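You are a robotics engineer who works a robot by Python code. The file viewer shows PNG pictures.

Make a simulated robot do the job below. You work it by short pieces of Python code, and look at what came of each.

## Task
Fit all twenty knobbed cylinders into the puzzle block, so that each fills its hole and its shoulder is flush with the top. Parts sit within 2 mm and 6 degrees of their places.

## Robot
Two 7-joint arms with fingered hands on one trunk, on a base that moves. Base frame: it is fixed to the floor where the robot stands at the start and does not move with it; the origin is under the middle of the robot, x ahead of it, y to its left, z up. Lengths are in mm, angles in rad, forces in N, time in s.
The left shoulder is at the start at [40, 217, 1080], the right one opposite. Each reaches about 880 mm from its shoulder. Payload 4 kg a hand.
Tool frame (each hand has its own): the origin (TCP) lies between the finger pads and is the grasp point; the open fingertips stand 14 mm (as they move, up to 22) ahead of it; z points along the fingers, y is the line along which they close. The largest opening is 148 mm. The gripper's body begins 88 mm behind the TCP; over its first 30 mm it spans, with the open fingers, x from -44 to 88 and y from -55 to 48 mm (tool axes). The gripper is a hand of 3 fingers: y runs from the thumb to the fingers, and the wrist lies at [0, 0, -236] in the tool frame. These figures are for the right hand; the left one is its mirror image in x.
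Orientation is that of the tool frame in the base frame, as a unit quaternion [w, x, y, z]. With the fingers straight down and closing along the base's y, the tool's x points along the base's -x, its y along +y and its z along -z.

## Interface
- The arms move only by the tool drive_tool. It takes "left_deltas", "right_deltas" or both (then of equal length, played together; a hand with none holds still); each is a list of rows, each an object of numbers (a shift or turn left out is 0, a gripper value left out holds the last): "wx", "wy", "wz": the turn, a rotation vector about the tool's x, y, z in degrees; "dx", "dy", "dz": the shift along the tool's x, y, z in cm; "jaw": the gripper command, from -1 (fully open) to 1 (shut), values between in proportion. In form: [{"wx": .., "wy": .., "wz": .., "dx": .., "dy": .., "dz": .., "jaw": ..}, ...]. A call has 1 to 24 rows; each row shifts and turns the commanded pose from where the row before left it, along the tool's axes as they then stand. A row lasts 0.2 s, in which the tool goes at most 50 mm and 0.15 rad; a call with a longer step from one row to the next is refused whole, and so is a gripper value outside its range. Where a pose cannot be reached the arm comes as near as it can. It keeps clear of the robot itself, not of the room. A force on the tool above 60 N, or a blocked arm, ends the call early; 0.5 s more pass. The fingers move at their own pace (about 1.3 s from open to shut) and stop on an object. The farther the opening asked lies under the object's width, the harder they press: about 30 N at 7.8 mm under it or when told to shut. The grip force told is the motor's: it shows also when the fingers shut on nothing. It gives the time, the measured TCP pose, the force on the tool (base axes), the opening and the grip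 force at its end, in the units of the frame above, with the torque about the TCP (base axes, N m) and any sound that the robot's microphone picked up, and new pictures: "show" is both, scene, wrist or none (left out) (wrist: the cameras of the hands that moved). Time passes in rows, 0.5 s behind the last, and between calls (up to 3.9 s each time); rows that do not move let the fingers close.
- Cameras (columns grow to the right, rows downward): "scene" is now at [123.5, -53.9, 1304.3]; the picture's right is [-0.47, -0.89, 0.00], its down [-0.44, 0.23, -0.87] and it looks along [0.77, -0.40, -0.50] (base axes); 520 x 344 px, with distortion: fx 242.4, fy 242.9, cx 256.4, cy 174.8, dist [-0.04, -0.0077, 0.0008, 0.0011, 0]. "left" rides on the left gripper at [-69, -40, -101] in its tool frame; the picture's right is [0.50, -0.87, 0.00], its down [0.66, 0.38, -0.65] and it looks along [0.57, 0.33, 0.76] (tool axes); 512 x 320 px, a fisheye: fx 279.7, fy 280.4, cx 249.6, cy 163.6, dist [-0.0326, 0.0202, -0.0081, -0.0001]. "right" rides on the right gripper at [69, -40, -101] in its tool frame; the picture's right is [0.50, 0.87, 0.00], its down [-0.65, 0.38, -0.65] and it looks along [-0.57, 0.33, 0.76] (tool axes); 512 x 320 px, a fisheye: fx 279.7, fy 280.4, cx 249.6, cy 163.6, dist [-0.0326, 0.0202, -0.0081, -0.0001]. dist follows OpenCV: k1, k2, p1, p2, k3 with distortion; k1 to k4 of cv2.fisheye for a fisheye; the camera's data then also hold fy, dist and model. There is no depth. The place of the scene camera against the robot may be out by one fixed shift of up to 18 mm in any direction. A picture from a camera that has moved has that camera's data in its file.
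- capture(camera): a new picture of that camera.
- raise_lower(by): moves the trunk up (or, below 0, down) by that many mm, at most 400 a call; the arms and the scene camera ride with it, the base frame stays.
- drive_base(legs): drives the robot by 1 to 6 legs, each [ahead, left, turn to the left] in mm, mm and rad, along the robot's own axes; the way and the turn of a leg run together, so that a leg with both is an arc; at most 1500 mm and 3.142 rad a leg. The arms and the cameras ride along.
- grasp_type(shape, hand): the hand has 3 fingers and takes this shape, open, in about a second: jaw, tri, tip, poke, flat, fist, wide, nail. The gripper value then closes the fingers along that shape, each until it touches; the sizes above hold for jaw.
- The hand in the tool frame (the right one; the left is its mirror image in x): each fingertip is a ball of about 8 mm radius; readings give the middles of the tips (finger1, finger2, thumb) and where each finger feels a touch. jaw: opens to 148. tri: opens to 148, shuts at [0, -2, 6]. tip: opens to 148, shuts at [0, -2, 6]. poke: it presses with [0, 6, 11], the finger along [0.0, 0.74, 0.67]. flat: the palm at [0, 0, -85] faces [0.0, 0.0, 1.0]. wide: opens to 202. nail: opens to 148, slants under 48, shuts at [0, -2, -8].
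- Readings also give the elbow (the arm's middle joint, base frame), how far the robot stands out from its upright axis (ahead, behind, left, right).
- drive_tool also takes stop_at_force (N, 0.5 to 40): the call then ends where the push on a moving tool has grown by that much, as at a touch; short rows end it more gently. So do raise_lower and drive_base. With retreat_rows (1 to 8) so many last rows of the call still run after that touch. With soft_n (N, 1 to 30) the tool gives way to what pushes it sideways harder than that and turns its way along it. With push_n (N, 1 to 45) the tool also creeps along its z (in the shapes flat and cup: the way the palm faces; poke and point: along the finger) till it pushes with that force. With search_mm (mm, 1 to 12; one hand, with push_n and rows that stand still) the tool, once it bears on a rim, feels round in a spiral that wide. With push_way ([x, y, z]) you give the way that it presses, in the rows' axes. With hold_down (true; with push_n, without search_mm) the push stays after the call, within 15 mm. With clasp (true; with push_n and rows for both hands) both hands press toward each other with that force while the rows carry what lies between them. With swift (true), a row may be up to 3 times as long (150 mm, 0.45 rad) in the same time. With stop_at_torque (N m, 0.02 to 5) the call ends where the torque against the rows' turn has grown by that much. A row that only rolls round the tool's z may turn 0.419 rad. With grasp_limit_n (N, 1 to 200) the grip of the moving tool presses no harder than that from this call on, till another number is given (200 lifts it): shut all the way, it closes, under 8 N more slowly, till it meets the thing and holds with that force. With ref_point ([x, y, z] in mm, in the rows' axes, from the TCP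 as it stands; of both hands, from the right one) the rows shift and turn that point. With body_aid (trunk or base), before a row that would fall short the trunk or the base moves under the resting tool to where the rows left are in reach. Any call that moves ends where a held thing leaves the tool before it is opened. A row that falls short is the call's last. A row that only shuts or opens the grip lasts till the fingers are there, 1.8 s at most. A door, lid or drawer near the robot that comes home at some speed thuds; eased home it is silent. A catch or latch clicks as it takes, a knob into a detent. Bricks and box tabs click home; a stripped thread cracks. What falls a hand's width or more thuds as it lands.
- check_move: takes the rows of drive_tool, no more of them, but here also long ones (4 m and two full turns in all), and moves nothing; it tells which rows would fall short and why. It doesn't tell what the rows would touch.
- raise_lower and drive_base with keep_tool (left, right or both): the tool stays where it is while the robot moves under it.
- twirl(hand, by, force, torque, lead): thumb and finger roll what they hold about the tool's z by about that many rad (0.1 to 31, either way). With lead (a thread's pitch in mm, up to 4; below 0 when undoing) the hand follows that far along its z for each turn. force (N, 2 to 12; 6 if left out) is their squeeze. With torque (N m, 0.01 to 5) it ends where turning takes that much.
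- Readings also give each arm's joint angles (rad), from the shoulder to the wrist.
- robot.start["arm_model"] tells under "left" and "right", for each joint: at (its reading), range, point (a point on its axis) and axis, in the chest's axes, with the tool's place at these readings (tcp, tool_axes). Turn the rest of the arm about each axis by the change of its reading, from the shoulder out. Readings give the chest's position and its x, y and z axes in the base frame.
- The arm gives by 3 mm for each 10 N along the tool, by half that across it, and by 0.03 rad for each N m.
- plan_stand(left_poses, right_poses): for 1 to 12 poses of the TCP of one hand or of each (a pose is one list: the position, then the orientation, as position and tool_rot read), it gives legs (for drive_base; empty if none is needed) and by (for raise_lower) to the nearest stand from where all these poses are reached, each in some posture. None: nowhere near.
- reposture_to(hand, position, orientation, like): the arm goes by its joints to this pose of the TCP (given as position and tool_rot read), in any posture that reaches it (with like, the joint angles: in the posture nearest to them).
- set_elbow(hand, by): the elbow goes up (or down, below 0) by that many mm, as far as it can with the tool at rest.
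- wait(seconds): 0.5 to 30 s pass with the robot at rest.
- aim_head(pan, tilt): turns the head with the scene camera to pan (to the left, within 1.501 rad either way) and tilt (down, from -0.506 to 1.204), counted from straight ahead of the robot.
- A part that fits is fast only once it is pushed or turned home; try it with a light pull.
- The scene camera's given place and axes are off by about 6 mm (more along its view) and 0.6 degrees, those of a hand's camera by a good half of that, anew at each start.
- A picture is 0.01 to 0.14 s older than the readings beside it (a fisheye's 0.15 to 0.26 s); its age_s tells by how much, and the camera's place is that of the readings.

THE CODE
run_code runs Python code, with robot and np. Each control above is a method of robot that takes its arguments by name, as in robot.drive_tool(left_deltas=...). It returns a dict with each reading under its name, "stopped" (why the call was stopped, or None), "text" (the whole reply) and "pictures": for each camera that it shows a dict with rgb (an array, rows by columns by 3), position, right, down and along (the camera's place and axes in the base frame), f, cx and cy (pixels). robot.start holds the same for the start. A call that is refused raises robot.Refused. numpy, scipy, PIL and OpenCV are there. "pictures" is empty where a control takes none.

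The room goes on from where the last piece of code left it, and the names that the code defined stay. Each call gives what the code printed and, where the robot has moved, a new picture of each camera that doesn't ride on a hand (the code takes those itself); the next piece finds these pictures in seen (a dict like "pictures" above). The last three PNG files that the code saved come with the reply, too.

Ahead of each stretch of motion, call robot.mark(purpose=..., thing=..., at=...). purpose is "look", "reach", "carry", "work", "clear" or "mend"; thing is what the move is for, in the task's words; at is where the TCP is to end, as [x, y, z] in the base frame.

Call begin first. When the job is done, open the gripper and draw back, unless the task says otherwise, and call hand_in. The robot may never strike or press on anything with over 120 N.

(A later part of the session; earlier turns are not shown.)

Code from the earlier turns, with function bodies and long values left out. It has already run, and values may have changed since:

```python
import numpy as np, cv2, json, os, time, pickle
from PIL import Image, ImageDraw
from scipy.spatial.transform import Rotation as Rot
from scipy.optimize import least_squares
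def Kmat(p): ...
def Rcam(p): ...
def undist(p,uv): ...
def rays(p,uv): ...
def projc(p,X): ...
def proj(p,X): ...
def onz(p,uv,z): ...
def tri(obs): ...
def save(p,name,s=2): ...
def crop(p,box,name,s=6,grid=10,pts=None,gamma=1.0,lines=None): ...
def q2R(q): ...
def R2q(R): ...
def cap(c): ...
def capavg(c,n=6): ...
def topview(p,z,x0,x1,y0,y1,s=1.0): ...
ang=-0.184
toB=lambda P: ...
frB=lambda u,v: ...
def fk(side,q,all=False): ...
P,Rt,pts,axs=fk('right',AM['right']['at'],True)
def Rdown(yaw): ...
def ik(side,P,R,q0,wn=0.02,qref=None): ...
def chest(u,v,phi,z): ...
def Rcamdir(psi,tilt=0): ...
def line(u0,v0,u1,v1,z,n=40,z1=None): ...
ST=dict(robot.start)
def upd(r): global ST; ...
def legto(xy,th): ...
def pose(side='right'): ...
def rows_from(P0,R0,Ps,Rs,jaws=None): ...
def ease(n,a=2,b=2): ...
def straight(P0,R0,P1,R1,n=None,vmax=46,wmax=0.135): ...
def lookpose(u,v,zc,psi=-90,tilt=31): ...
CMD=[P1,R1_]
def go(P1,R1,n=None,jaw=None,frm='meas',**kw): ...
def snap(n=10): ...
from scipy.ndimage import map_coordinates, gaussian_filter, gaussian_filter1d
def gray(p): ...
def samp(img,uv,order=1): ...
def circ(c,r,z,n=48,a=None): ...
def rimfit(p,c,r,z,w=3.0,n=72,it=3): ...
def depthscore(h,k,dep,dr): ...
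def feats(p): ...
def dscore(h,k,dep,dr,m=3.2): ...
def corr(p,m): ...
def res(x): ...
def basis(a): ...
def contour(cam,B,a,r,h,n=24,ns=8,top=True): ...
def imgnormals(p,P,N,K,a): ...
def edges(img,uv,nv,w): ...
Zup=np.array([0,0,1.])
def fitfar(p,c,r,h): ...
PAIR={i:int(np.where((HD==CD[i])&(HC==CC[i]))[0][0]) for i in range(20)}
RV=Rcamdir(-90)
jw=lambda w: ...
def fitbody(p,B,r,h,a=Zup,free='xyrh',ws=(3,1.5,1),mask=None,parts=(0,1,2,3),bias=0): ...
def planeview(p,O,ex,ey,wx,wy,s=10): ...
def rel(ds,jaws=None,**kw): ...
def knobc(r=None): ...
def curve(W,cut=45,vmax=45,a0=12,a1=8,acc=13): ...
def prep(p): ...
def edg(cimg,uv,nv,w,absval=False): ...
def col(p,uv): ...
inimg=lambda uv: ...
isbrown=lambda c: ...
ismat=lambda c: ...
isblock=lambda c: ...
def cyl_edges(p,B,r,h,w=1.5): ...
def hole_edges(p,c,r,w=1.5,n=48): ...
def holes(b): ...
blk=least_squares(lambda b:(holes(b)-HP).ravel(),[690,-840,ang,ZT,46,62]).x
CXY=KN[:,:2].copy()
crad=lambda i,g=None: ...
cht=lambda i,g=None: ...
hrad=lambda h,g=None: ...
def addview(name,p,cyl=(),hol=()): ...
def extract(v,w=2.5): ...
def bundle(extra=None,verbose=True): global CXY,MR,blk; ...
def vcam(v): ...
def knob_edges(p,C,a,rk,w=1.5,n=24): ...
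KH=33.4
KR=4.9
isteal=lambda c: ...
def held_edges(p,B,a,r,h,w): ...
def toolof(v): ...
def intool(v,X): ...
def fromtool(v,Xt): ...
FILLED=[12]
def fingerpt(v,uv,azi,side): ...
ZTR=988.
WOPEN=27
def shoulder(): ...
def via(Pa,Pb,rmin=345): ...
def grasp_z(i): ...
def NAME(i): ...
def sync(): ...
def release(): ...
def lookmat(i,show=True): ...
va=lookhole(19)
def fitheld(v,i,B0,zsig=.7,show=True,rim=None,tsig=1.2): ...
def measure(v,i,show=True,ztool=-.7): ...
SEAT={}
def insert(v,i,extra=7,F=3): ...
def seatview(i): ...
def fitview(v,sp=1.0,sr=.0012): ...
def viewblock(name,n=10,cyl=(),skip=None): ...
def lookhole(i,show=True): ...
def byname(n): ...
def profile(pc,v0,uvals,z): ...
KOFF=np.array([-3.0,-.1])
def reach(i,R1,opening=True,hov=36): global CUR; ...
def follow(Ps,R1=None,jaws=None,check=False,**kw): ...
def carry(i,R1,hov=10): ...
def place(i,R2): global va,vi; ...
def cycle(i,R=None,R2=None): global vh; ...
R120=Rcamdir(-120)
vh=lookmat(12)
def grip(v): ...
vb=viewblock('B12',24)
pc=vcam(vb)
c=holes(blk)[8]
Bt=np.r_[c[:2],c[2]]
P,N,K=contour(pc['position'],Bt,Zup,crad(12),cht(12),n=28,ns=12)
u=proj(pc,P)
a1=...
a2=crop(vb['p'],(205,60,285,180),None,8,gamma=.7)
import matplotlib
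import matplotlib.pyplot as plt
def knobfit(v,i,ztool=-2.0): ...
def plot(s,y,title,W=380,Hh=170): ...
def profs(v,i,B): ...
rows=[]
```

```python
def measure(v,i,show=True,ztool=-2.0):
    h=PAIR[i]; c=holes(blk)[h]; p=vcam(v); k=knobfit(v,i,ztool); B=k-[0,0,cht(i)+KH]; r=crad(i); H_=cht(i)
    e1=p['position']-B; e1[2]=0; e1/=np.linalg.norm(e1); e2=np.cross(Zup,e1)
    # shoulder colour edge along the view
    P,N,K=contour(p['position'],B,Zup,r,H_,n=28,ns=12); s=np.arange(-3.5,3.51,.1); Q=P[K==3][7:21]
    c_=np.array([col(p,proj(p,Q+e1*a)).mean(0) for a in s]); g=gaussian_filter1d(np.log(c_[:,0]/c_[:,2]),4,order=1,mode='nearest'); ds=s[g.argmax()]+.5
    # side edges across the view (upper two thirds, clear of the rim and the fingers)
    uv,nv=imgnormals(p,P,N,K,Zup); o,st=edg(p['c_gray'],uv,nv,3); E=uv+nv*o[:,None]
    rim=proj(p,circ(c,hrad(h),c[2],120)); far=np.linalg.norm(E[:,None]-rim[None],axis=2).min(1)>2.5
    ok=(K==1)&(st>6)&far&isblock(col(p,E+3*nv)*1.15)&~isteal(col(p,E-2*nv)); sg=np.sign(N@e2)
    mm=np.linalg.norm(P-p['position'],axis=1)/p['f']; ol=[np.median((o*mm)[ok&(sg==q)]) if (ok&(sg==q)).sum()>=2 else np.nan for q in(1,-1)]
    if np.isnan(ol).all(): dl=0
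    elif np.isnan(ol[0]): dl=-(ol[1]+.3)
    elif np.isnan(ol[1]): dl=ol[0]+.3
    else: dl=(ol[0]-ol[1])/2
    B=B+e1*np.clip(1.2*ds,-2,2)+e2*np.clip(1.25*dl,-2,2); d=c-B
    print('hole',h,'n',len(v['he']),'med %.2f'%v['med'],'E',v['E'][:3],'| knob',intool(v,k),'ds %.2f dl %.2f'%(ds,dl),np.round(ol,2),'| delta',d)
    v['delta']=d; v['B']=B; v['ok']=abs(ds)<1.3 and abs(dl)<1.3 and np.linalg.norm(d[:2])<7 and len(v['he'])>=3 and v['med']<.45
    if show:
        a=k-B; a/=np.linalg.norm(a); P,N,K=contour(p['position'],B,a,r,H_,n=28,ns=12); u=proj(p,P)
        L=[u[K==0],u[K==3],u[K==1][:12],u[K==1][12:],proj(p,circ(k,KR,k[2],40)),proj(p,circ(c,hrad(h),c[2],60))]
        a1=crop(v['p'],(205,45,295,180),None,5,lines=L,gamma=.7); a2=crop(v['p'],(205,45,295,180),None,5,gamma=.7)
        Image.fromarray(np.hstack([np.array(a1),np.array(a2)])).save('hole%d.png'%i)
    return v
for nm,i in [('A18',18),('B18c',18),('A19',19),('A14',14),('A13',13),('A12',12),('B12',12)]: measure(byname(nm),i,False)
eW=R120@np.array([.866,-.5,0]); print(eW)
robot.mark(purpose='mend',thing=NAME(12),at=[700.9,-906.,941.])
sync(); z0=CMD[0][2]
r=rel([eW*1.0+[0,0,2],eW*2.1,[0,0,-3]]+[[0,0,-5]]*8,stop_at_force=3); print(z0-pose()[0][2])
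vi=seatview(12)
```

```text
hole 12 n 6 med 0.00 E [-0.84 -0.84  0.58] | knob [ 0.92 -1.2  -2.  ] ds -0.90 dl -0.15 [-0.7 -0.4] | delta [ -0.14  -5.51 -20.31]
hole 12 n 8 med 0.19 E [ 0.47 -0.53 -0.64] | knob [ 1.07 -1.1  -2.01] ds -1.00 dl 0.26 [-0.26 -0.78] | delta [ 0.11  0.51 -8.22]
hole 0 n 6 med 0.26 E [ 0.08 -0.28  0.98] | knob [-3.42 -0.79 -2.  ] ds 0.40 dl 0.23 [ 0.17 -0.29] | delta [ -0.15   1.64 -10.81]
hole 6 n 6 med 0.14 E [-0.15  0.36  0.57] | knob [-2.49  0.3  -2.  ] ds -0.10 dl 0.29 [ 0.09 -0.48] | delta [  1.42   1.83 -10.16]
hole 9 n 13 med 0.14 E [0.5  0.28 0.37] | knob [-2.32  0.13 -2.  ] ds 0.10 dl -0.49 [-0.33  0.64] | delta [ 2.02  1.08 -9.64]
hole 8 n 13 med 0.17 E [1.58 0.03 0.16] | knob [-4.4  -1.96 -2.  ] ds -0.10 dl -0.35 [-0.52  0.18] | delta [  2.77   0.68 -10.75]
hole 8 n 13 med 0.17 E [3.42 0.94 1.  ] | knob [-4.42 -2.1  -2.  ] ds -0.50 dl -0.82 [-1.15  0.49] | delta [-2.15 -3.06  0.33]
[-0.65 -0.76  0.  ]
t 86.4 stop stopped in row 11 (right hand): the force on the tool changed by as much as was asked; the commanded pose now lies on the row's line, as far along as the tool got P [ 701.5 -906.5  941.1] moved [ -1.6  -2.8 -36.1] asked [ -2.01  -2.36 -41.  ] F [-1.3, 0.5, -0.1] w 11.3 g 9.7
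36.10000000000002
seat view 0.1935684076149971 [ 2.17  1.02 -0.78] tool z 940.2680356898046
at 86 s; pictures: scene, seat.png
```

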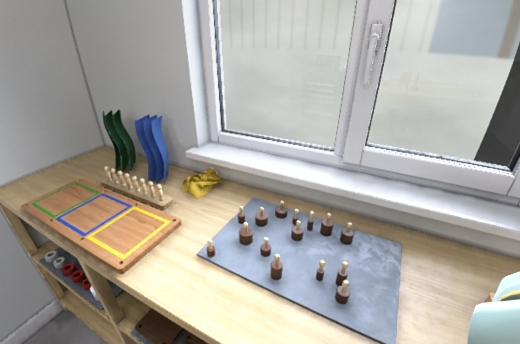

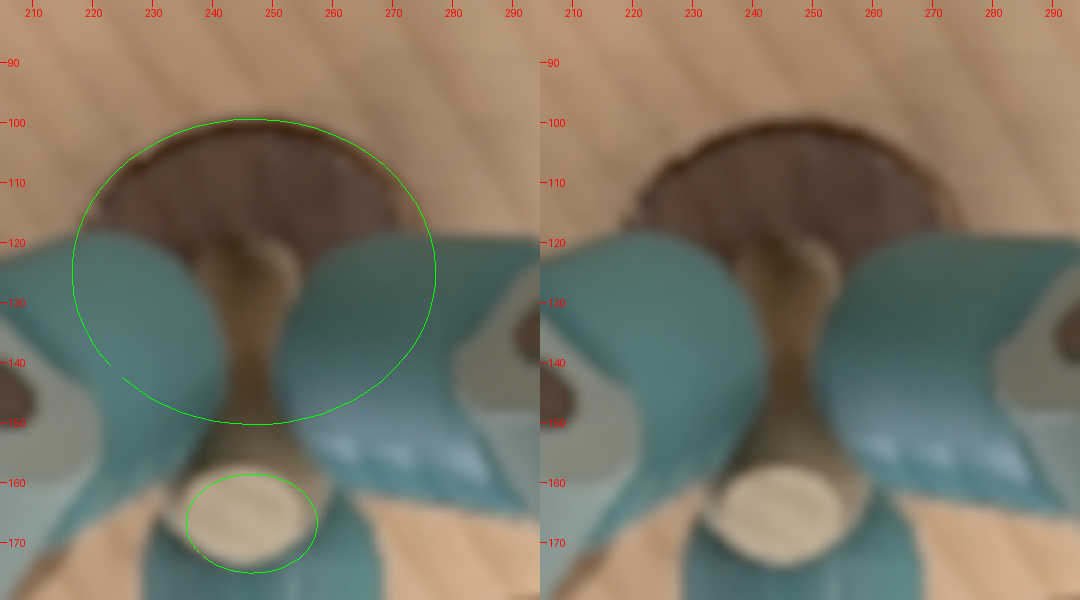

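```python
FILLED.append(8); SEAT[12]=1.5
def lookhole(i,show=True,tag='A'): return measure(viewblock(tag+'%d'%i,12),i,show,ztool=-2.0)
def place(i,R2):
    global va,vi
    r=carry(i,R2,hov=11); assert r['stopped'] is None and 6<r['right_width']<16
    va=lookhole(i); assert va['ok'],'hole check'
    if np.linalg.norm(va['delta'][:2])>3.2:
        d=va['delta']; sync(); rel([[d[0],d[1],d[2]+5.5],[0,0,0]]); va=lookhole(i,tag='B'); assert va['ok'],'hole check 2'
    assert insert(va,i),'seat check'
    FILLED.append(PAIR[i]); vi=seatview(i)
def seatview(i):
    v=viewblock('I%d'%i,8); pc=vcam(v); c=holes(blk)[PAIR[i]]
    a1=crop(v['p'],(205,80,295,180),None,5,lines=[proj(pc,circ(c,hrad(PAIR[i]),c[2],60)),proj(pc,circ(c,KR,c[2]+KH,60))],gamma=.7)
    ims=[np.array(Image.open('hole%d.png'%i).convert('RGB'))] if os.path.exists('hole%d.png'%i) else []
    a1=np.array(a1); ims.append(np.vstack([np.zeros((675-a1.shape[0],a1.shape[1],3),np.uint8),a1]))
    Image.fromarray(np.hstack(ims)).save('seat%d.png'%i); print('seat view %.2f'%v['med'],v['E'][:3],'tool z %.1f'%toolof(v)[0][2]); return v
def cycle(i,R=None,R2=None):
    global vh
    R=RV if R is None else R; R2=R if R2 is None else R2
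    print('=====',i,NAME(i),'-> hole',PAIR[i])
    r=reach(i,R); assert r['stopped'] is None
    vh=lookmat(i,show=False); assert vh['ok'],'hover check'
    assert grip(vh),'grip check'
    place(i,R2)
    if os.path.exists('hole%d.png'%i): os.remove('hole%d.png'%i)
cycle(16); cycle(17)
```

```text
===== 16 knobbed cylinder 24 mm wide, 40 mm tall -> hole 14
t 91.9 rows 18 stop None err [ 1.12 -0.51 -2.31] [-0.17 -0.46  0.08] F [0.0, -0.7, 1.2] w 28.3 g 0.1 elbow z 1288.6 []
cyl 16 n 11 E [-0.15  0.82 -0.37] d 23.5 (24) h 39.7 (40) e 0.11 body-map [0.03 0.24] knob-body [-0.09 -0.42] delta [  0.56   0.8  -35.81]
t 94.2 stop None P [ 781.2 -367.2  944.3] moved [ -1.4   2.2 -33.3] asked [  0.56   0.8  -34.75] F [1.5, -0.4, -0.1] w 11.7 g 9.6
tips [[10.4, 6.5, 4.6], [-10.6, 5.7, 4.6], [0.7, -12.3, 5.0]] touch [[4.7, 3.9, 5.1], [-6.0, 2.7, 5.2], [0.3, -6.5, 5.2]] knob [ 0.14 -0.11 12.21]
t 99.7 rows 21 stop None err [ 0.7  -1.5  -0.47] [-0.1   0.21 -0.02] F [0.4, -0.4, 0.0] w 10.9 g 10.1 elbow z 1261.4 []
hole 14 n 12 med 0.13 E [0.9  0.47 0.14] | knob [-2.95 -1.21 -2.  ] ds -0.70 dl -0.85 [-1.09  0.61] | delta [  0.5    2.08 -10.28]
t 102.9 stop stopped in row 12 (right hand): the force on the tool changed by as much as was asked; the commanded pose now lies on the row's line, as far along as the tool got P [ 647.5 -958.6  942.2] moved [  1.7   3.3 -51.8] asked [  0.5    2.08 -58.01] F [0.6, 0.3, 0.7] w 11.0 g 10.3
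sunk 41.5 of 40.7 tips [-0.02 -0.03 12.29]
seat view 0.17 [ 0.61 -0.14  0.37] tool z 941.7
===== 17 knobbed cylinder 30 mm wide, 28 mm tall -> hole 10
t 108.8 rows 20 stop None err [-0.62 -0.96 -0.29] [-0.2   0.16 -0.02] F [-0.1, -1.0, 0.1] w 25.7 g 0.1 elbow z 1296.0 []
cyl 17 n 9 E [0.22 0.53 0.55] d 29.6 (30) h 27.8 (28) e 0.10 body-map [0.01 0.19] knob-body [ 0.41 -0.48] delta [  1.62   1.7  -36.52]
t 111.1 stop None P [ 738.7 -372.1  931.1] moved [  1.7   1.4 -36.5] asked [  1.62   1.7  -36.11] F [-0.7, -1.5, -0.3] w 8.1 g 9.7
tips [[10.7, 6.0, 6.1], [-10.1, 5.7, 6.6], [-1.1, -9.8, 5.1]] touch [[6.7, 4.6, 5.6], [-5.5, 4.8, 5.9], [0.5, -5.3, 5.4]] knob [ 0.36  1.41 11.31]
t 115.3 rows 15 stop None err [-1.11  0.13 -1.65] [-0.1   0.21 -0.02] F [0.3, -0.1, 0.5] w 8.1 g 10.3 elbow z 1367.5 []
hole 10 n 7 med 0.16 E [-1.21 -0.15  0.58] | knob [-3.42  2.04 -2.  ] ds 0.80 dl 0.67 [ 0.76 -0.58] | delta [  0.64   1.04 -10.14]
t 117.9 stop stopped in row 9 (right hand): the force on the tool changed by as much as was asked; the commanded pose now lies on the row's line, as far along as the tool got P [ 690.6 -715.9  940.3] moved [  2.2   0.7 -40.5] asked [  0.64   1.04 -45.85] F [0.1, -0.8, 1.1] w 8.2 g 9.8
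sunk 30.4 of 28.7 tips [ 0.31  1.38 11.27]
seat view 0.23 [ 0.36 -0.06  1.41] tool z 940.7
at 118 s; pictures: scene, seat16.png, seat17.png
```

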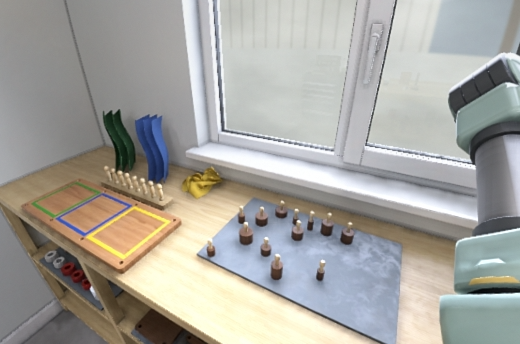

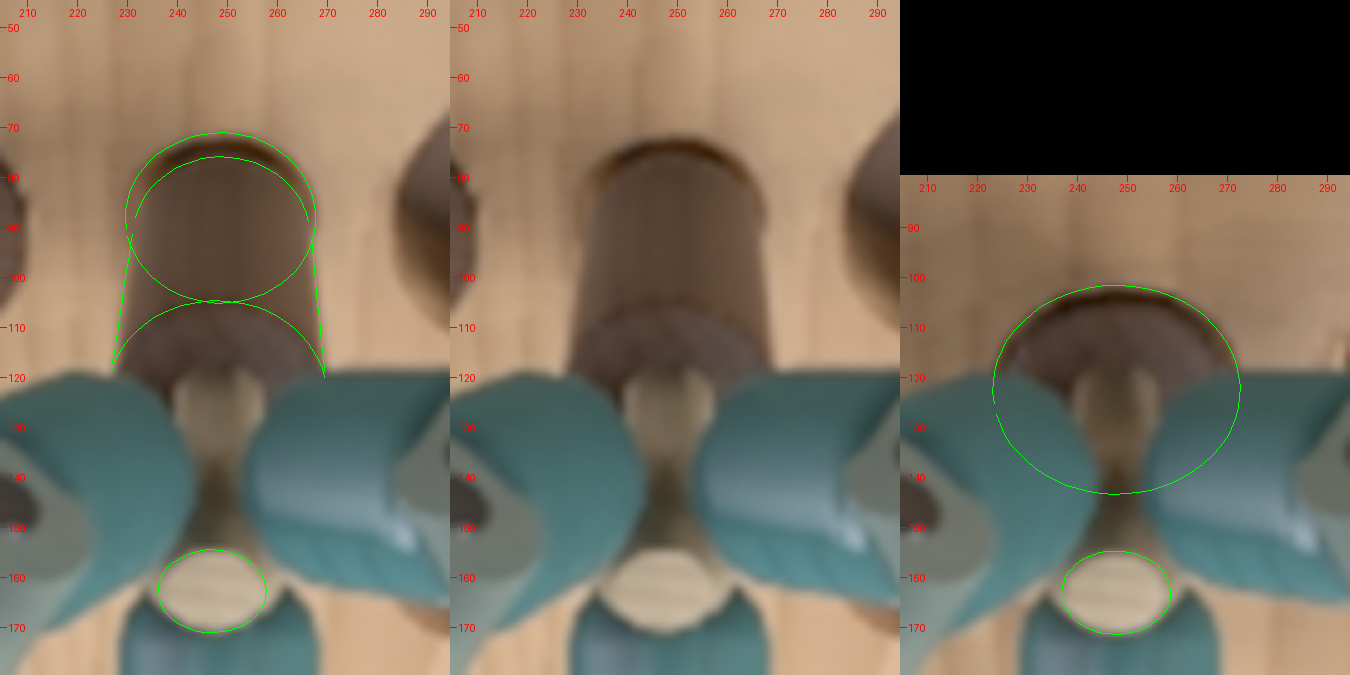

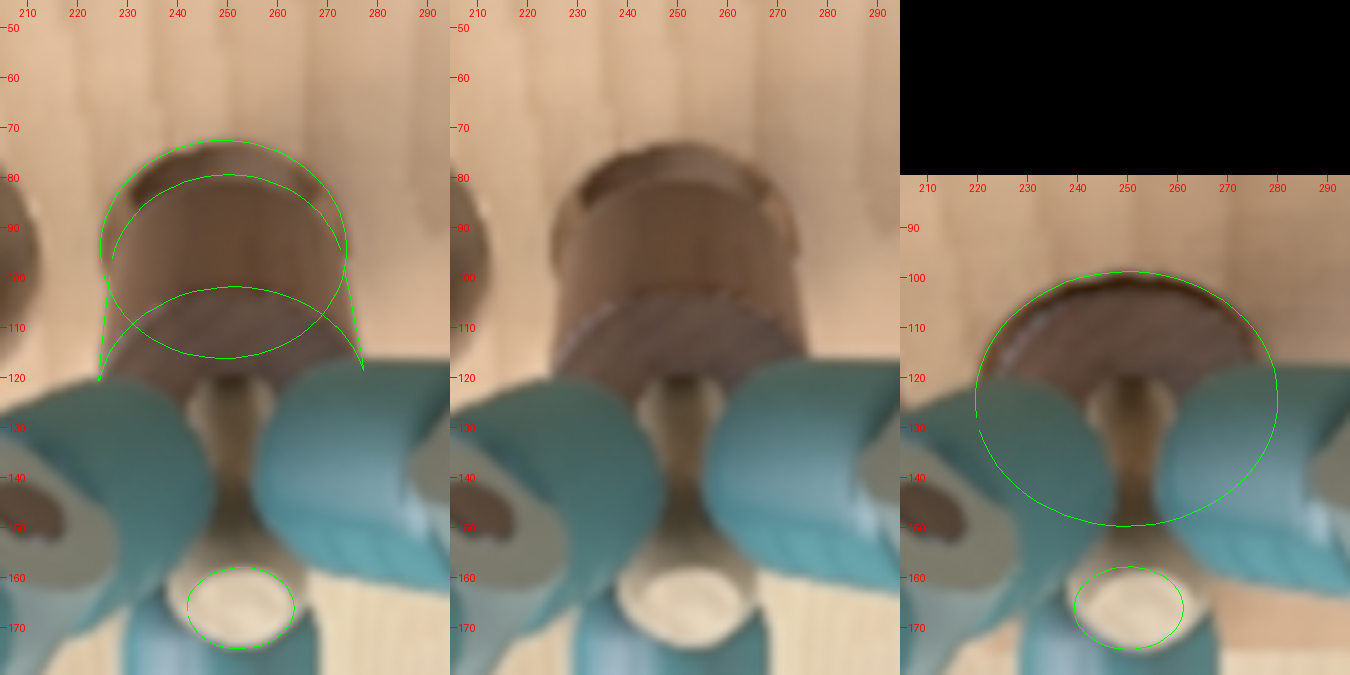

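```python
print(ST['right_joint angles'])
cycle(15); cycle(10); cycle(11); print(ST['right_joint angles'])
```

```text
[2.267, 0.724, 1.613, 2.049, 1.011, 1.045, -1.454]
===== 15 knobbed cylinder 18 mm wide, 28 mm tall -> hole 4
t 123.1 rows 16 stop None err [-0.3  -0.5  -0.19] [-0.2   0.16 -0.02] F [0.4, -0.4, 0.2] w 26.1 g 0.1 elbow z 1295.9 []
cyl 15 n 10 E [-0.96  0.11 -0.04] d 17.6 (18) h 27.5 (28) e 0.10 body-map [ 0.04 -0.18] knob-body [ 0.2  -0.71] delta [  0.54  -0.08 -36.17]
t 125.5 stop None P [ 782.6 -316.2  931.1] moved [  1.5   1.1 -36.6] asked [  0.54  -0.08 -35.99] F [-0.4, -0.3, -0.1] w 10.0 g 10.1
tips [[9.8, 6.3, 4.9], [-9.9, 4.7, 5.4], [0.3, -12.0, 5.2]] touch [[5.6, 3.0, 5.6], [-5.9, 3.0, 6.1], [0.4, -6.2, 5.0]] knob [ 0.43 -0.45 11.55]
t 131.1 rows 22 stop None err [-2.88 -0.52  0.95] [-0.1   0.21 -0.02] F [-0.4, 0.4, -0.1] w 10.1 g 10.4 elbow z 1223.6 []
hole 4 n 11 med 0.18 E [-1.03 -0.21  0.52] | knob [-3.31 -0.86 -2.  ] ds -0.60 dl -0.49 [-0.62  0.36] | delta [  3.05  -0.08 -11.89]
t 133.8 stop stopped in row 9 (right hand): the force on the tool changed by as much as was asked; the commanded pose now lies on the row's line, as far along as the tool got P [ 738.1 -976.1  940.6] moved [  5.    0.6 -42.8] asked [  3.05  -0.08 -47.6 ] F [-0.9, 1.8, -0.1] w 10.1 g 10.5
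sunk 30.9 of 28.7 tips [-0.1  -0.89 11.12]
seat view 0.19 [2.04 0.09 1.4 ] tool z 940.5
===== 10 knobbed cylinder 36 mm wide, 40 mm tall -> hole 2
t 139.9 rows 22 stop None err [-1.8   1.61 -0.11] [-0.2   0.16 -0.02] F [-0.3, -0.8, 0.1] w 28.6 g 0.0 elbow z 1261.0 []
cyl 10 n 7 E [-0.83  0.58 -0.37] d 35.8 (36) h 39.2 (40) e 0.19 body-map [0.12 0.44] knob-body [-0.23 -0.12] delta [  1.4    0.78 -36.78]
t 142.3 stop None P [ 963.  -322.1  943.5] moved [  2.7  -0.6 -36.3] asked [  1.4    0.78 -36.33] F [-0.3, -0.4, -0.2] w 10.8 g 9.9
tips [[10.2, 5.8, 4.3], [-9.4, 5.7, 5.4], [-0.1, -12.6, 5.1]] touch [[6.5, 2.8, 4.9], [-5.0, 2.8, 4.6], [-0.1, -7.5, 5.1]] knob [ 0.43 -0.82 11.8 ]
t 147.2 rows 20 stop None err [0.56 1.73 0.83] [-0.1   0.21 -0.02] F [-0.1, -0.2, -0.2] w 11.5 g 10.5 elbow z 1334.8 []
hole 2 n 9 med 0.14 E [-0.16 -0.84  0.35] | knob [-3.3  -1.4  -2.01] ds 0.30 dl -0.68 [-0.66  0.7 ] | delta [  1.16   1.26 -12.07]
t 150.4 stop stopped in row 12 (right hand): the force on the tool changed by as much as was asked; the commanded pose now lies on the row's line, as far along as the tool got P [ 758.6 -853.3  940.5] moved [  0.6  -1.2 -54.8] asked [  1.16   1.26 -59.8 ] F [-0.1, 0.4, 0.1] w 11.5 g 10.1
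sunk 42.7 of 40.7 tips [ 0.2  -0.98 11.62]
seat view 0.24 [ 1.42 -1.24  1.07] tool z 940.3
===== 11 knobbed cylinder 36 mm wide, 34 mm tall -> hole 11
t 155.8 rows 18 stop None err [-0.89  0.67  0.3 ] [-0.2   0.16 -0.02] F [-0.3, -0.2, 0.3] w 26.4 g 0.1 elbow z 1283.0 []
cyl 11 n 6 E [-2.01 -0.13  1.36] d 35.8 (36) h 33.4 (34) e 0.18 body-map [0.13 0.19] knob-body [ 0.15 -0.56] delta [  0.75  -0.8  -36.53]
t 158.0 stop None P [ 943.5 -383.5  938.1] moved [  2.   -0.7 -36.1] asked [  0.75  -0.8  -36.41] F [-0.3, 0.2, 0.0] w 8.3 g 10.4
tips [[11.1, 6.4, 4.4], [-10.8, 6.0, 6.5], [0.1, -9.4, 7.0]] touch [[5.6, 5.6, 5.7], [-6.2, 4.8, 6.2], [0.1, -4.0, 6.2]] knob [ 0.22  2.24 11.64]
t 162.5 rows 18 stop None err [-0.1  -2.87 -0.06] [-0.1   0.21 -0.02] F [-0.8, -0.5, 0.2] w 7.9 g 9.8 elbow z 1397.4 []
hole 11 n 7 med 0.17 E [ 1.11 -0.21  0.99] | knob [-2.78  2.09 -2.  ] ds 0.50 dl 0.77 [ 0.75 -0.79] | delta [  1.66   2.56 -11.04]
t 165.5 stop stopped in row 11 (right hand): the force on the tool changed by as much as was asked; the commanded pose now lies on the row's line, as far along as the tool got P [ 680.7 -776.   941.2] moved [  1.7   5.2 -47.2] asked [  1.66   2.56 -52.76] F [0.8, 0.7, 0.7] w 9.2 g 9.6
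sunk 36.2 of 34.7 tips [-0.85  2.44 11.71]
seat view 0.23 [-0.26 -1.29  1.14] tool z 941.6
[2.628, 0.838, 1.466, 1.897, 0.773, 0.843, -1.241]
at 165 s; pictures: scene, seat15.png, seat10.png, seat11.png
```

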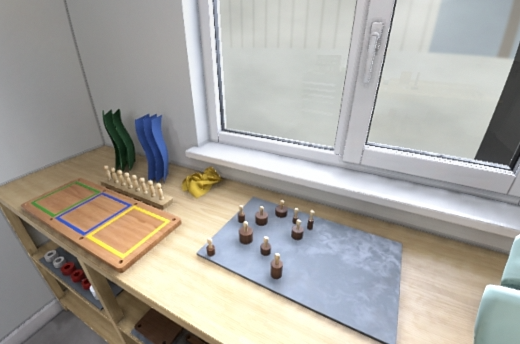

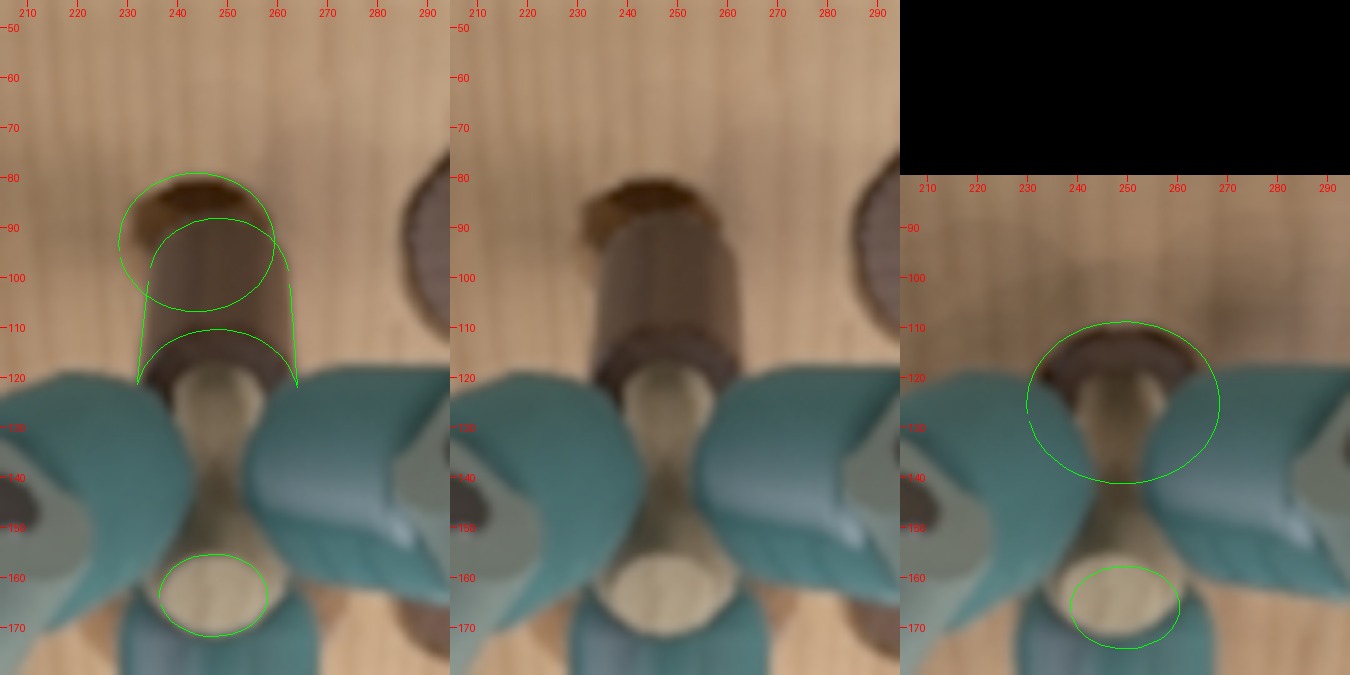

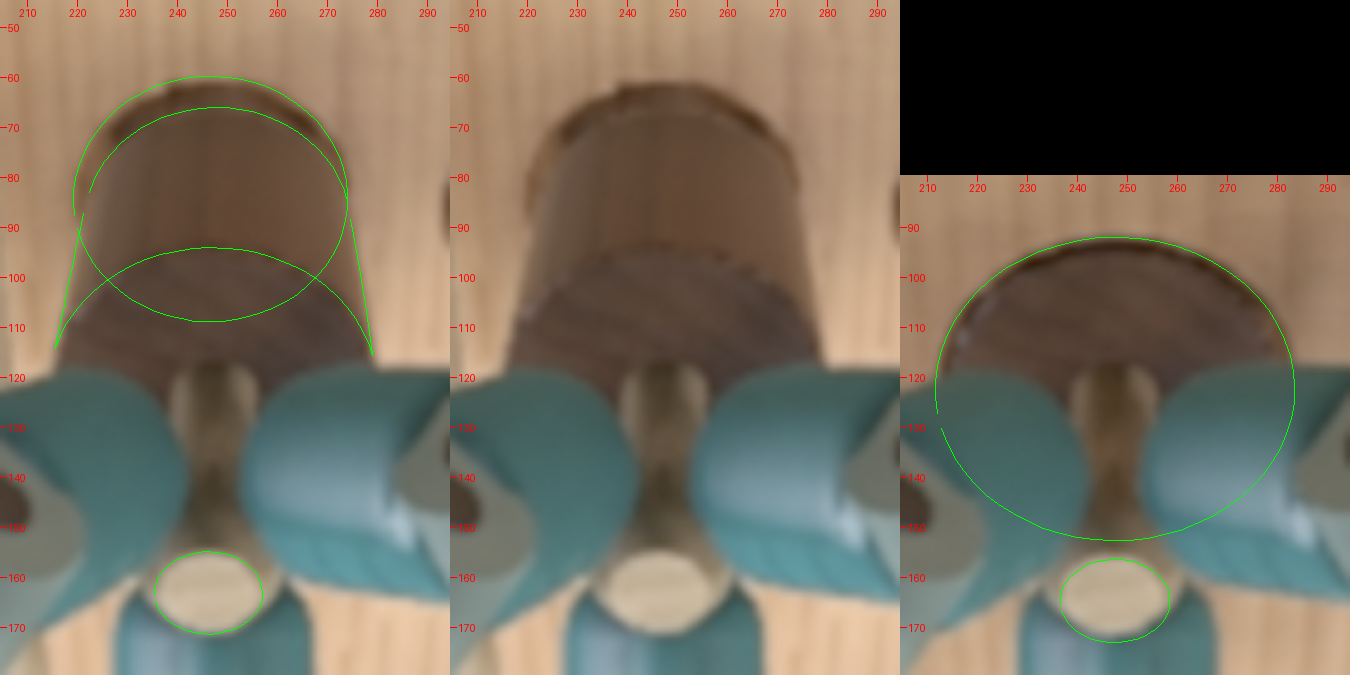

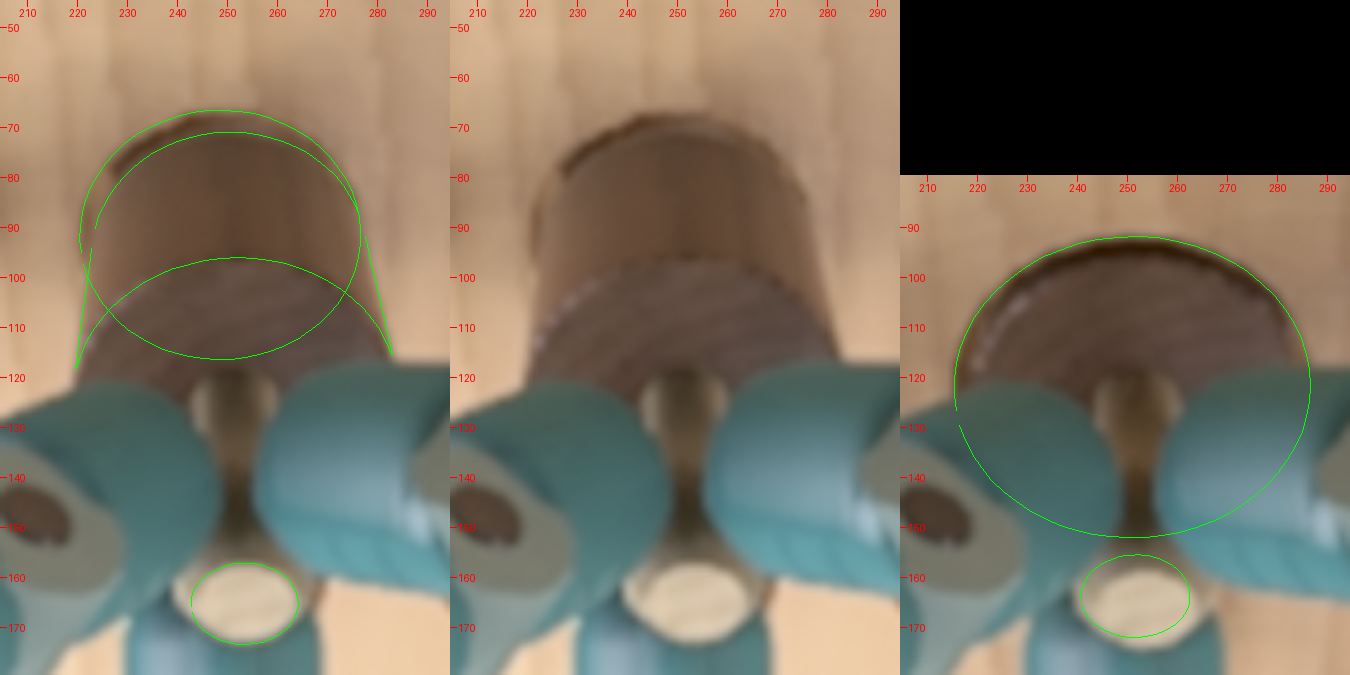

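```python
for i in (9,6,7): cycle(i); print(ST['right_joint angles'])
```

```text
===== 9 knobbed cylinder 18 mm wide, 34 mm tall -> hole 15
t 171.1 rows 19 stop None err [-0.85 -0.66  0.2 ] [-0.2   0.16 -0.02] F [-0.1, 0.0, -0.1] w 27.3 g 0.1 elbow z 1269.2 []
cyl 9 n 7 E [-0.53  0.07  0.27] d 17.7 (18) h 33.2 (34) e 0.12 body-map [0.15 0.29] knob-body [ 0.12 -0.14] delta [  0.55   0.88 -37.27]
t 173.5 stop None P [ 964.2 -270.8  937.7] moved [  1.5   1.1 -36.4] asked [  0.55   0.88 -36.74] F [0.6, -0.4, 0.8] w 10.9 g 10.3
tips [[9.3, 5.6, 5.1], [-10.9, 5.5, 5.2], [-0.3, -12.1, 4.7]] touch [[5.2, 2.7, 4.8], [-6.2, 2.8, 4.8], [0.2, -7.0, 5.1]] knob [-0.77 -0.39 11.72]
t 178.5 rows 19 stop None err [-0.46 -0.79 -1.06] [-0.1   0.21 -0.02] F [-0.6, -0.2, 0.5] w 10.8 g 11.0 elbow z 1438.7 []
hole 15 n 6 med 0.20 E [ 0.81 -0.55 -0.96] | knob [-3.75 -1.27 -2.  ] ds 0.20 dl -0.53 [-0.76  0.31] | delta [  2.2    1.85 -11.56]
t 181.4 stop stopped in row 11 (right hand): the force on the tool changed by as much as was asked; the commanded pose now lies on the row's line, as far along as the tool got P [ 644.6 -708.4  940.8] moved [  2.7   0.8 -46.6] asked [  2.2    1.85 -53.28] F [-0.8, -0.2, 2.0] w 11.5 g 9.9
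sunk 35.0 of 34.7 tips [-0.32 -0.63 11.47]
seat view 0.29 [ 0.31 -0.45  0.45] tool z 941.7
[2.667, 0.717, 1.527, 2.199, 0.995, 0.642, -1.379]
===== 6 knobbed cylinder 30 mm wide, 40 mm tall -> hole 17
right hand would fall short: row 15 (row 15: the arm would meet the robot's body; short by 11.0 mm and 0.0 rad; another posture of the arm reaches the last pose; with body_aid the robot looks for a place from which the rows are in reach)
right fingertips at the last pose, as now bent (base frame): [[747.0, -210.0, 975.0], [758.0, -194.0, 975.0], [765.0, -214.0, 975.0]]
Traceback (most recent call last):
  File "code55", line 2, in <module>
    for i in (9,6,7): cycle(i); print(ST['right_joint angles'])
                      ~~~~~^^^
  File "code53", line 22, in cycle
    r=reach(i,R); assert r['stopped'] is None
  File "code47", line 11, in reach
    if not txt.startswith('every'): print(txt); raise RuntimeError('reach')
                                                ^^^^^^^^^^^^^^^^^^^^^^^^^^^
RuntimeError: reach
at 181 s; pictures: scene, seat9.png
```

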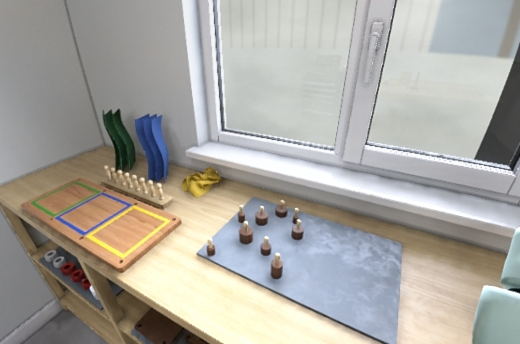

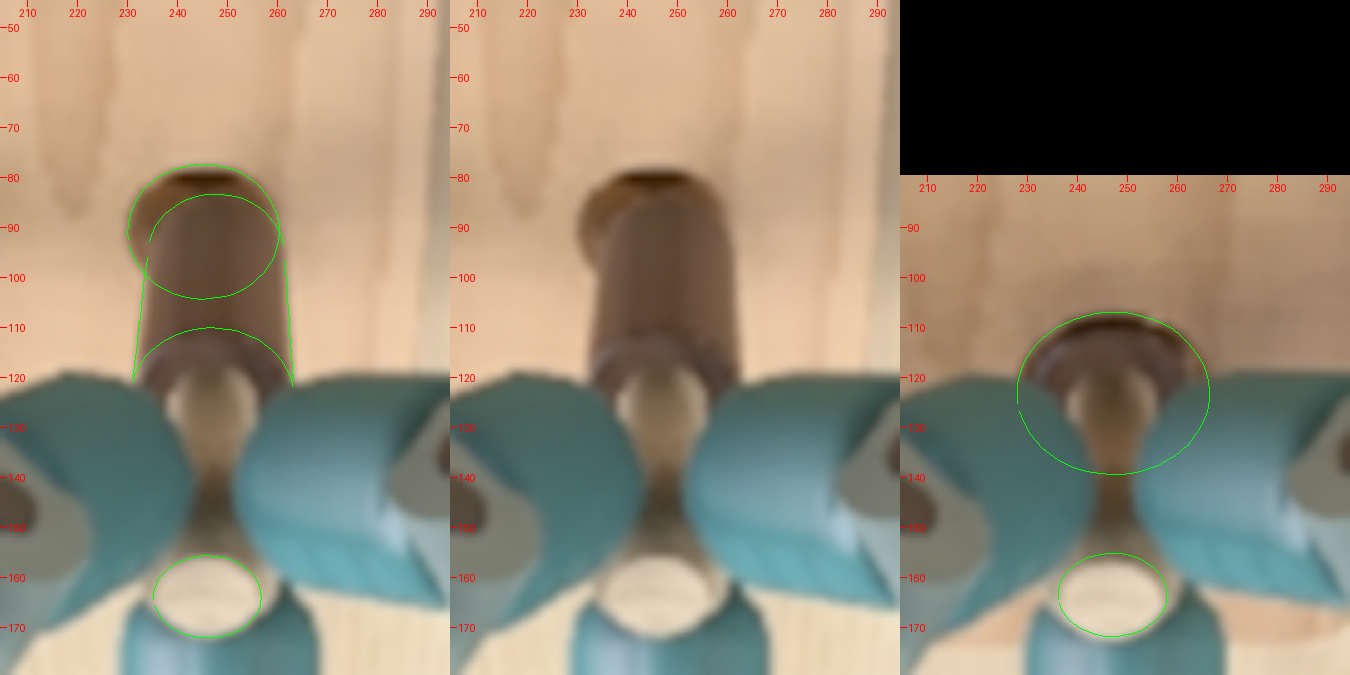

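```python
print(toB(onz(vcam(byname('V2')),[(455,100),(456,150),(450.5,30)],866)),toB(onz(vcam(byname('R1')),[(340.5,40),(333,140),(318,250)],866)))
print(ST['robot x, y, heading'],toB(np.array(ST['robot x, y, heading'][:2])),toB(shoulder()))
phiB=np.radians(65); uB,vB=288,-232
cB,RcB=chest(uB,vB,phiB,1183); shB=cB+RcB@np.array([36,-215,0]); print('shoulder B',toB(shB))
qlow=np.array([1.45,0.2,1.4,2.0,.85,2.15,-1.3])
for i in (6,7,5,2,0,8,4,3,1):
    out=[]
    for P,R in [(np.r_[CXY[i],grasp_z(i)+70],R120 if i==4 else RV),(np.r_[holes(blk)[PAIR[i],:2],grasp_z(i)+90],RV)]:
        q,e=ik('right',RcB.T@(P-cB),RcB.T@R,qlow); out.append('%d %s %.1f'%(np.linalg.norm((P-shB)[:2]),q.round(2),e))
    print(i,*out,sep=' | ')
```

```text
[[ 596.09 -822.09]
 [ 591.21 -763.62]
 [ 595.78 -907.57]] [[ 585.73 -384.  ]
 [ 584.85 -147.28]
 [ 576.06  327.02]]
[225.5, -319.0, 0.781] [[ 280.06 -272.36]] [[ 477.78 -366.19]]
shoulder B [[ 501.57 -287.46]]
6 | 360 [ 1.52 -0.37  1.28  2.15  0.61  2.31 -0.97] 0.0 | 489 [ 1.57  1.49  1.29  1.59  0.69  2.34 -2.29] 0.0
7 | 496 [ 1.47  0.03  1.27  1.58  0.77  2.39 -0.83] 0.0 | 542 [ 1.42  1.65  1.48  1.32  0.8   2.26 -2.12] 0.0
5 | 441 [ 1.44 -0.28  1.24  1.84  0.7   2.41 -0.79] 0.0 | 531 [ 1.68  1.27  1.29  1.39  0.81  2.17 -1.76] 0.0
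2 | 503 [ 1.43 -0.25  1.16  1.54  0.72  2.53 -0.58] 0.0 | 597 [ 1.39  1.86  1.53  0.93  0.87  2.22 -1.91] 0.0
0 | 492 [ 2.12 -0.38  2.34  1.6   0.66  1.28  0.43] 0.0 | 437 [ 1.77  1.3   1.21  1.84  0.75  2.12 -2.22] 0.0
8 | 561 [ 1.44  0.19  1.2   1.22  0.9   2.42 -0.61] 0.0 | 566 [ 1.45  1.64  1.46  1.18  0.85  2.24 -1.95] 0.0
4 | 606 [1.45 0.27 1.08 0.88 1.09 2.42 0.21] 0.0 | 620 [ 1.4   1.71  1.45  0.71  0.99  2.22 -1.53] 0.0
3 | 573 [ 1.44  0.04  1.11  1.14  0.92  2.49 -0.41] 0.0 | 456 [ 1.8   1.07  1.25  1.75  0.75  2.04 -1.87] 0.0
1 | 594 [ 1.45 -0.01  1.08  0.98  1.01  2.45 -0.17] 0.0 | 543 [ 1.57  1.45  1.32  1.31  0.8   2.29 -1.93] 0.0
at 181 s; pictures: none, as the robot has not moved
```

```python
cA=np.array(ST['chest position']); RcA=np.array(ST['chest axes']).T
qn=np.array(ST['right_joint angles']); P,R=fk('right',qn); print(cA+RcA@P,pose()[0])
for qref in ([1.45,0.0,1.4,2.0,.85,2.15,-1.3],[1.2,0.0,1.1,2.0,.9,2.4,-1.2]):
  for i in (6,5,2,0,7):
    q,e=ik('right',RcA.T@(np.r_[CXY[i],grasp_z(i)+40]-cA),RcA.T@RV,np.array(qref)); print(i,q,round(e,1),'elbow',cA+RcA@fk('right',q,True)[2][3])
Pl=np.r_[pose()[0][:2],1015]; q0,e=ik('right',RcA.T@(Pl-cA),RcA.T@RV,qn)
Pt=np.r_[CXY[6]-(RV@np.r_[KOFF,0])[:2],1015]; q1,e=ik('right',RcA.T@(Pt-cA),RcA.T@RV,np.array([1.4,0.0,1.3,2.0,.85,2.2,-1.3])); print(q0,q1)
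for s in np.linspace(0,1,9):
    P,R,pts,_=fk('right',q0+(q1-q0)*s,True); P=cA+RcA@P; print(toB(P)[0],round(P[2]),'tilt',round(np.degrees(np.arccos(-(RcA@R)[2,2]))),'elbow',(cA+RcA@pts[3]).round())
```

```text
[ 642.19 -708.7   942.5 ] [ 644.6 -708.4  940.8]
6 [ 2.2  -0.38  2.38  1.89  0.77  1.12  0.09] 0.0 elbow [ 527.5  -158.68 1368.  ]
5 [ 1.92 -0.38  2.08  1.51  0.79  1.46  0.08] 0.0 elbow [ 560.19 -133.33 1284.14]
2 [ 1.39 -0.3   1.04  1.12  0.99  2.47 -0.17] 0.0 elbow [ 593.58 -138.42 1131.13]
0 [ 2.01 -0.38  2.55  1.16  0.43  1.31  0.75] 0.7 elbow [ 546.55 -134.66 1305.64]
7 [ 1.4  -0.1   1.16  1.26  0.94  2.41 -0.51] 0.0 elbow [ 653.37 -184.88 1129.88]
6 [ 1.34 -0.38  1.11  1.75  0.43  2.84 -1.08] 36.1 elbow [ 567.58 -127.1  1112.69]
5 [ 1.26 -0.35  0.97  1.51  0.75  2.73 -0.67] 0.0 elbow [ 570.92 -134.57 1089.76]
2 [ 1.29 -0.23  0.77  1.12  0.93  2.84 -0.41] 0.0 elbow [ 609.44 -155.62 1099.93]
0 [ 1.24 -0.38  0.66  1.09  0.99  2.84 -0.18] 9.0 elbow [ 556.53 -127.15 1090.08]
7 [ 1.3  -0.05  0.97  1.26  0.89  2.71 -0.69] 0.0 elbow [ 661.34 -200.37 1100.33]
[ 2.62  0.56  1.41  2.17  0.71  0.89 -1.27] [ 1.43 -0.38  1.14  1.74  0.34  2.84 -1.12]
Traceback (most recent call last):
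  File "code57", line 10, in <module>
    P,R,pts,_=fk('right',q0+(q1-q0)*s,True); P=cA+RcA@P; print(toB(P)[0],round(P[2]),'tilt',round(np.degrees(np.arccos(-(RcA@R)[2,2]))),'elbow',(cA+RcA@pts[3]).round())
                                                                                            ~~~~~^^^^^^^^^^^^^^^^^^^^^^^^^^^^^^^^^^^^^^
ValueError: cannot convert float NaN to integer
at 181 s; pictures: none, as the robot has not moved
```

```python
phiB=np.radians(75); uB,vB=285,-272
cB,RcB=chest(uB,vB,phiB,1183); shB=cB+RcB@np.array([36,-215,0]); print('shoulder B',toB(shB))
worst=0
for i in (6,7,5,2,0,8,4,3,1):
    out=[]
    for P,R in [(np.r_[CXY[i],grasp_z(i)+70],R120 if i==4 else RV),(np.r_[holes(blk)[PAIR[i],:2],grasp_z(i)+90],RV)]:
        q,e=ik('right',RcB.T@(P-cB),RcB.T@R,qlow); out.append('%d %s %.1f'%(np.linalg.norm((P-shB)[:2]),q.round(2),e)); worst=max(worst,e)
    print(i,*out,sep=' | ')
assert worst<1
sync(); P0=CMD[0].copy()
robot.mark(purpose='clear',thing=NAME(9),at=[float(P0[0]),float(P0[1]),995.])
r=rel([[0,0,0],[0,0,14],[0,0,26],[0,0,14]],[jw(WOPEN)]*4); assert r['stopped'] is None and r['right_width']>22
leg=legto(frB(uB,vB),ang+phiB); print(leg)
x,y,h=ST['robot x, y, heading']; tcp=np.r_[frB(uB,vB),0]+Rot.from_euler('z',leg[2]).as_matrix()@(pose()[0]-[x,y,0])
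robot.mark(purpose='reach',thing=NAME(6),at=[float(a) for a in np.r_[CXY[6],grasp_z(6)]])
r=upd(robot.drive_base(legs=[leg])); print(r['stopped'],r['robot x, y, heading'],toB(np.array(r['robot x, y, heading'][:2])),toB(shoulder()),r['right_position'],r['right_joint angles'])
CMD[:]=list(pose())
def reachpath(i,R1,hov=36):
    P0=pose()[0]; g=np.r_[CXY[i]-(R1@np.r_[KOFF,0])[:2],grasp_z(i)]; P1=g+[0,0,hov]; Pb=np.r_[P1[:2],max(ZTR,P1[2])]
    W=[P0]+via(P0,Pb)+([Pb,P1] if Pb[2]-P1[2]>6 else [P1]); Ps=curve(W,cut=22,a0=14,a1=10); return np.vstack([Ps,Ps[-1:]]),g
Ps,g=reachpath(6,RV); print(follow(Ps,RV,check=True))
```

```text
shoulder B [[ 504.96 -289.53]]
6 | 359 [ 1.52 -0.21  1.29  2.16  0.61  2.3  -0.97] 0.0 | 485 [ 1.38  1.66  1.5   1.61  0.7   2.31 -2.28] 0.0
7 | 494 [ 1.47  0.2   1.29  1.59  0.76  2.39 -0.83] 0.0 | 539 [ 1.39  1.82  1.56  1.34  0.8   2.19 -2.09] 0.0
5 | 440 [ 1.44 -0.12  1.26  1.84  0.7   2.42 -0.78] 0.0 | 527 [ 1.57  1.44  1.35  1.41  0.8   2.25 -1.82] 0.0
2 | 502 [ 1.43 -0.08  1.18  1.54  0.72  2.53 -0.58] 0.0 | 594 [ 1.4   2.02  1.56  0.96  0.84  2.17 -1.9 ] 0.0
0 | 492 [ 1.37 -0.32  1.1   1.6   0.69  2.61 -0.44] 0.0 | 434 [ 1.57  1.49  1.34  1.85  0.71  2.23 -2.31] 0.0
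8 | 559 [ 1.44  0.35  1.23  1.23  0.9   2.43 -0.62] 0.0 | 562 [ 1.42  1.8   1.53  1.2   0.84  2.18 -1.93] 0.0
4 | 604 [1.43 0.43 1.09 0.9  1.09 2.44 0.19] 0.0 | 617 [ 1.43  1.86  1.48  0.75  0.94  2.18 -1.54] 0.0
3 | 572 [ 1.43  0.2   1.13  1.14  0.92  2.5  -0.41] 0.0 | 452 [ 1.76  1.25  1.22  1.77  0.73  2.14 -1.95] 0.0
1 | 593 [ 1.45  0.16  1.09  0.99  1.01  2.46 -0.17] 0.0 | 540 [ 1.45  1.62  1.45  1.33  0.8   2.27 -1.93] 0.0
t 183.5 stop None P [ 644.2 -704.8  995.3] moved [-0.4  3.6 54.5] asked [ 0  0 54] F [0.4, -0.7, -0.7] w 26.4 g 0.1
[2.412597520583608, -4.354900837300389, 0.34399693899574724]
None [230.1, -323.8, 1.121] [[ 285.46 -276.23]] [[ 498.73 -291.37]] [752.7, -540.6, 995.6] [2.635, 0.592, 1.435, 2.189, 0.785, 0.822, -1.3]
every row is in reach
right fingertips at the last pose, as now bent (base frame): [[738.0, -216.0, 974.0], [762.0, -188.0, 974.0], [774.0, -224.0, 974.0]]
at 185 s; pictures: scene
```

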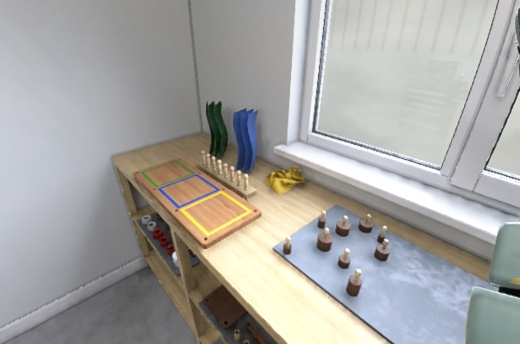

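```python
def chain(seq):
    Ps=[];Rs=[]
    for i in seq:
        R=R120 if i==4 else RV; a=np.r_[CXY[i],grasp_z(i)]; b=np.r_[holes(blk)[PAIR[i],:2],941]; zt=grasp_z(i)+90
        for P in [a,np.r_[a[:2],zt]]+via(np.r_[a[:2],zt],np.r_[b[:2],zt])+[np.r_[b[:2],zt],b]: Ps.append(P); Rs.append(R)
    return robot.check_move(right_deltas=rows_from(*pose(),Ps,Rs))['text']
for s in ([6,7],[6,5],[2,0],[0,2],[8,4],[3,1]):
    try: print(s,chain(s).split('\n')[0])
    except Exception as e: print(s,e)
print(ST['right_elbow'])
```

```text
[6, 7] right hand would fall short: row 8 (row 8: joint 1 at its end (1 is at the shoulder); short by 89.0 mm and 0.0 rad; another posture of the arm reaches the last pose; with body_aid the robot looks for a place from which the rows are in reach)
[6, 5] every row is in reach
[2, 0] right hand would fall short: row 6 (row 6: joint 4 at its end (1 is at the shoulder); short by 453.0 mm and 0.0 rad; another posture of the arm reaches the last pose; with body_aid the robot looks for a place from which the rows are in reach)
[0, 2] every row is in reach
[8, 4] every row is in reach
[3, 1] every row is in reach
[706.8, -355.6, 1433.7]
at 185 s; pictures: scene
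```

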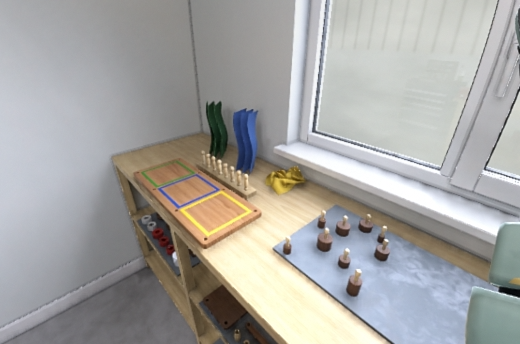

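```python
cA=np.array(ST['chest position']); RcA=np.array(ST['chest axes']).T; q0=np.array(ST['right_joint angles'])
Pt=np.r_[CXY[6]-(RV@np.r_[KOFF,0])[:2],1000]; q1,e=ik('right',RcA.T@(Pt-cA),RcA.T@RV,np.array([1.45,-.2,1.25,2.15,.6,2.35,-1.0])); print(q0,q1,e)
for s in np.linspace(0,1,11):
    P,R,pts,_=fk('right',q0+(q1-q0)*s,True); P=cA+RcA@P; print(toB(P)[0],round(P[2]),'tilt',round(np.degrees(np.arccos(min(1,-(RcA@R)[2,2])))),'elbow',(cA+RcA@pts[3]).round())
```

```text
[ 2.63  0.59  1.44  2.19  0.79  0.82 -1.3 ] [ 1.47 -0.19  1.27  2.15  0.61  2.37 -1.01] 0.00024408323293488723
[ 835.9  -395.23] 997 tilt 0 elbow [ 701. -354. 1434.]
[ 841.83 -378.59] 1024 tilt 1 elbow [ 696. -309. 1430.]
[ 846.78 -355.33] 1047 tilt 2 elbow [ 690. -265. 1420.]
[ 850.15 -326.28] 1064 tilt 4 elbow [ 683. -222. 1403.]
[ 851.32 -292.52] 1076 tilt 4 elbow [ 673. -181. 1380.]
[ 849.68 -255.27] 1081 tilt 5 elbow [ 661. -143. 1350.]
[ 844.68 -215.93] 1078 tilt 5 elbow [ 646. -109. 1316.]
[ 835.83 -175.93] 1068 tilt 4 elbow [ 628.  -81. 1279.]
[ 822.72 -136.76] 1052 tilt 3 elbow [ 607.  -58. 1238.]
[805.06 -99.83] 1029 tilt 2 elbow [ 583.  -42. 1196.]
[782.72 -66.42] 1000 tilt 0 elbow [ 556.  -32. 1154.]
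at 185 s; pictures: none, as the robot has not moved
```

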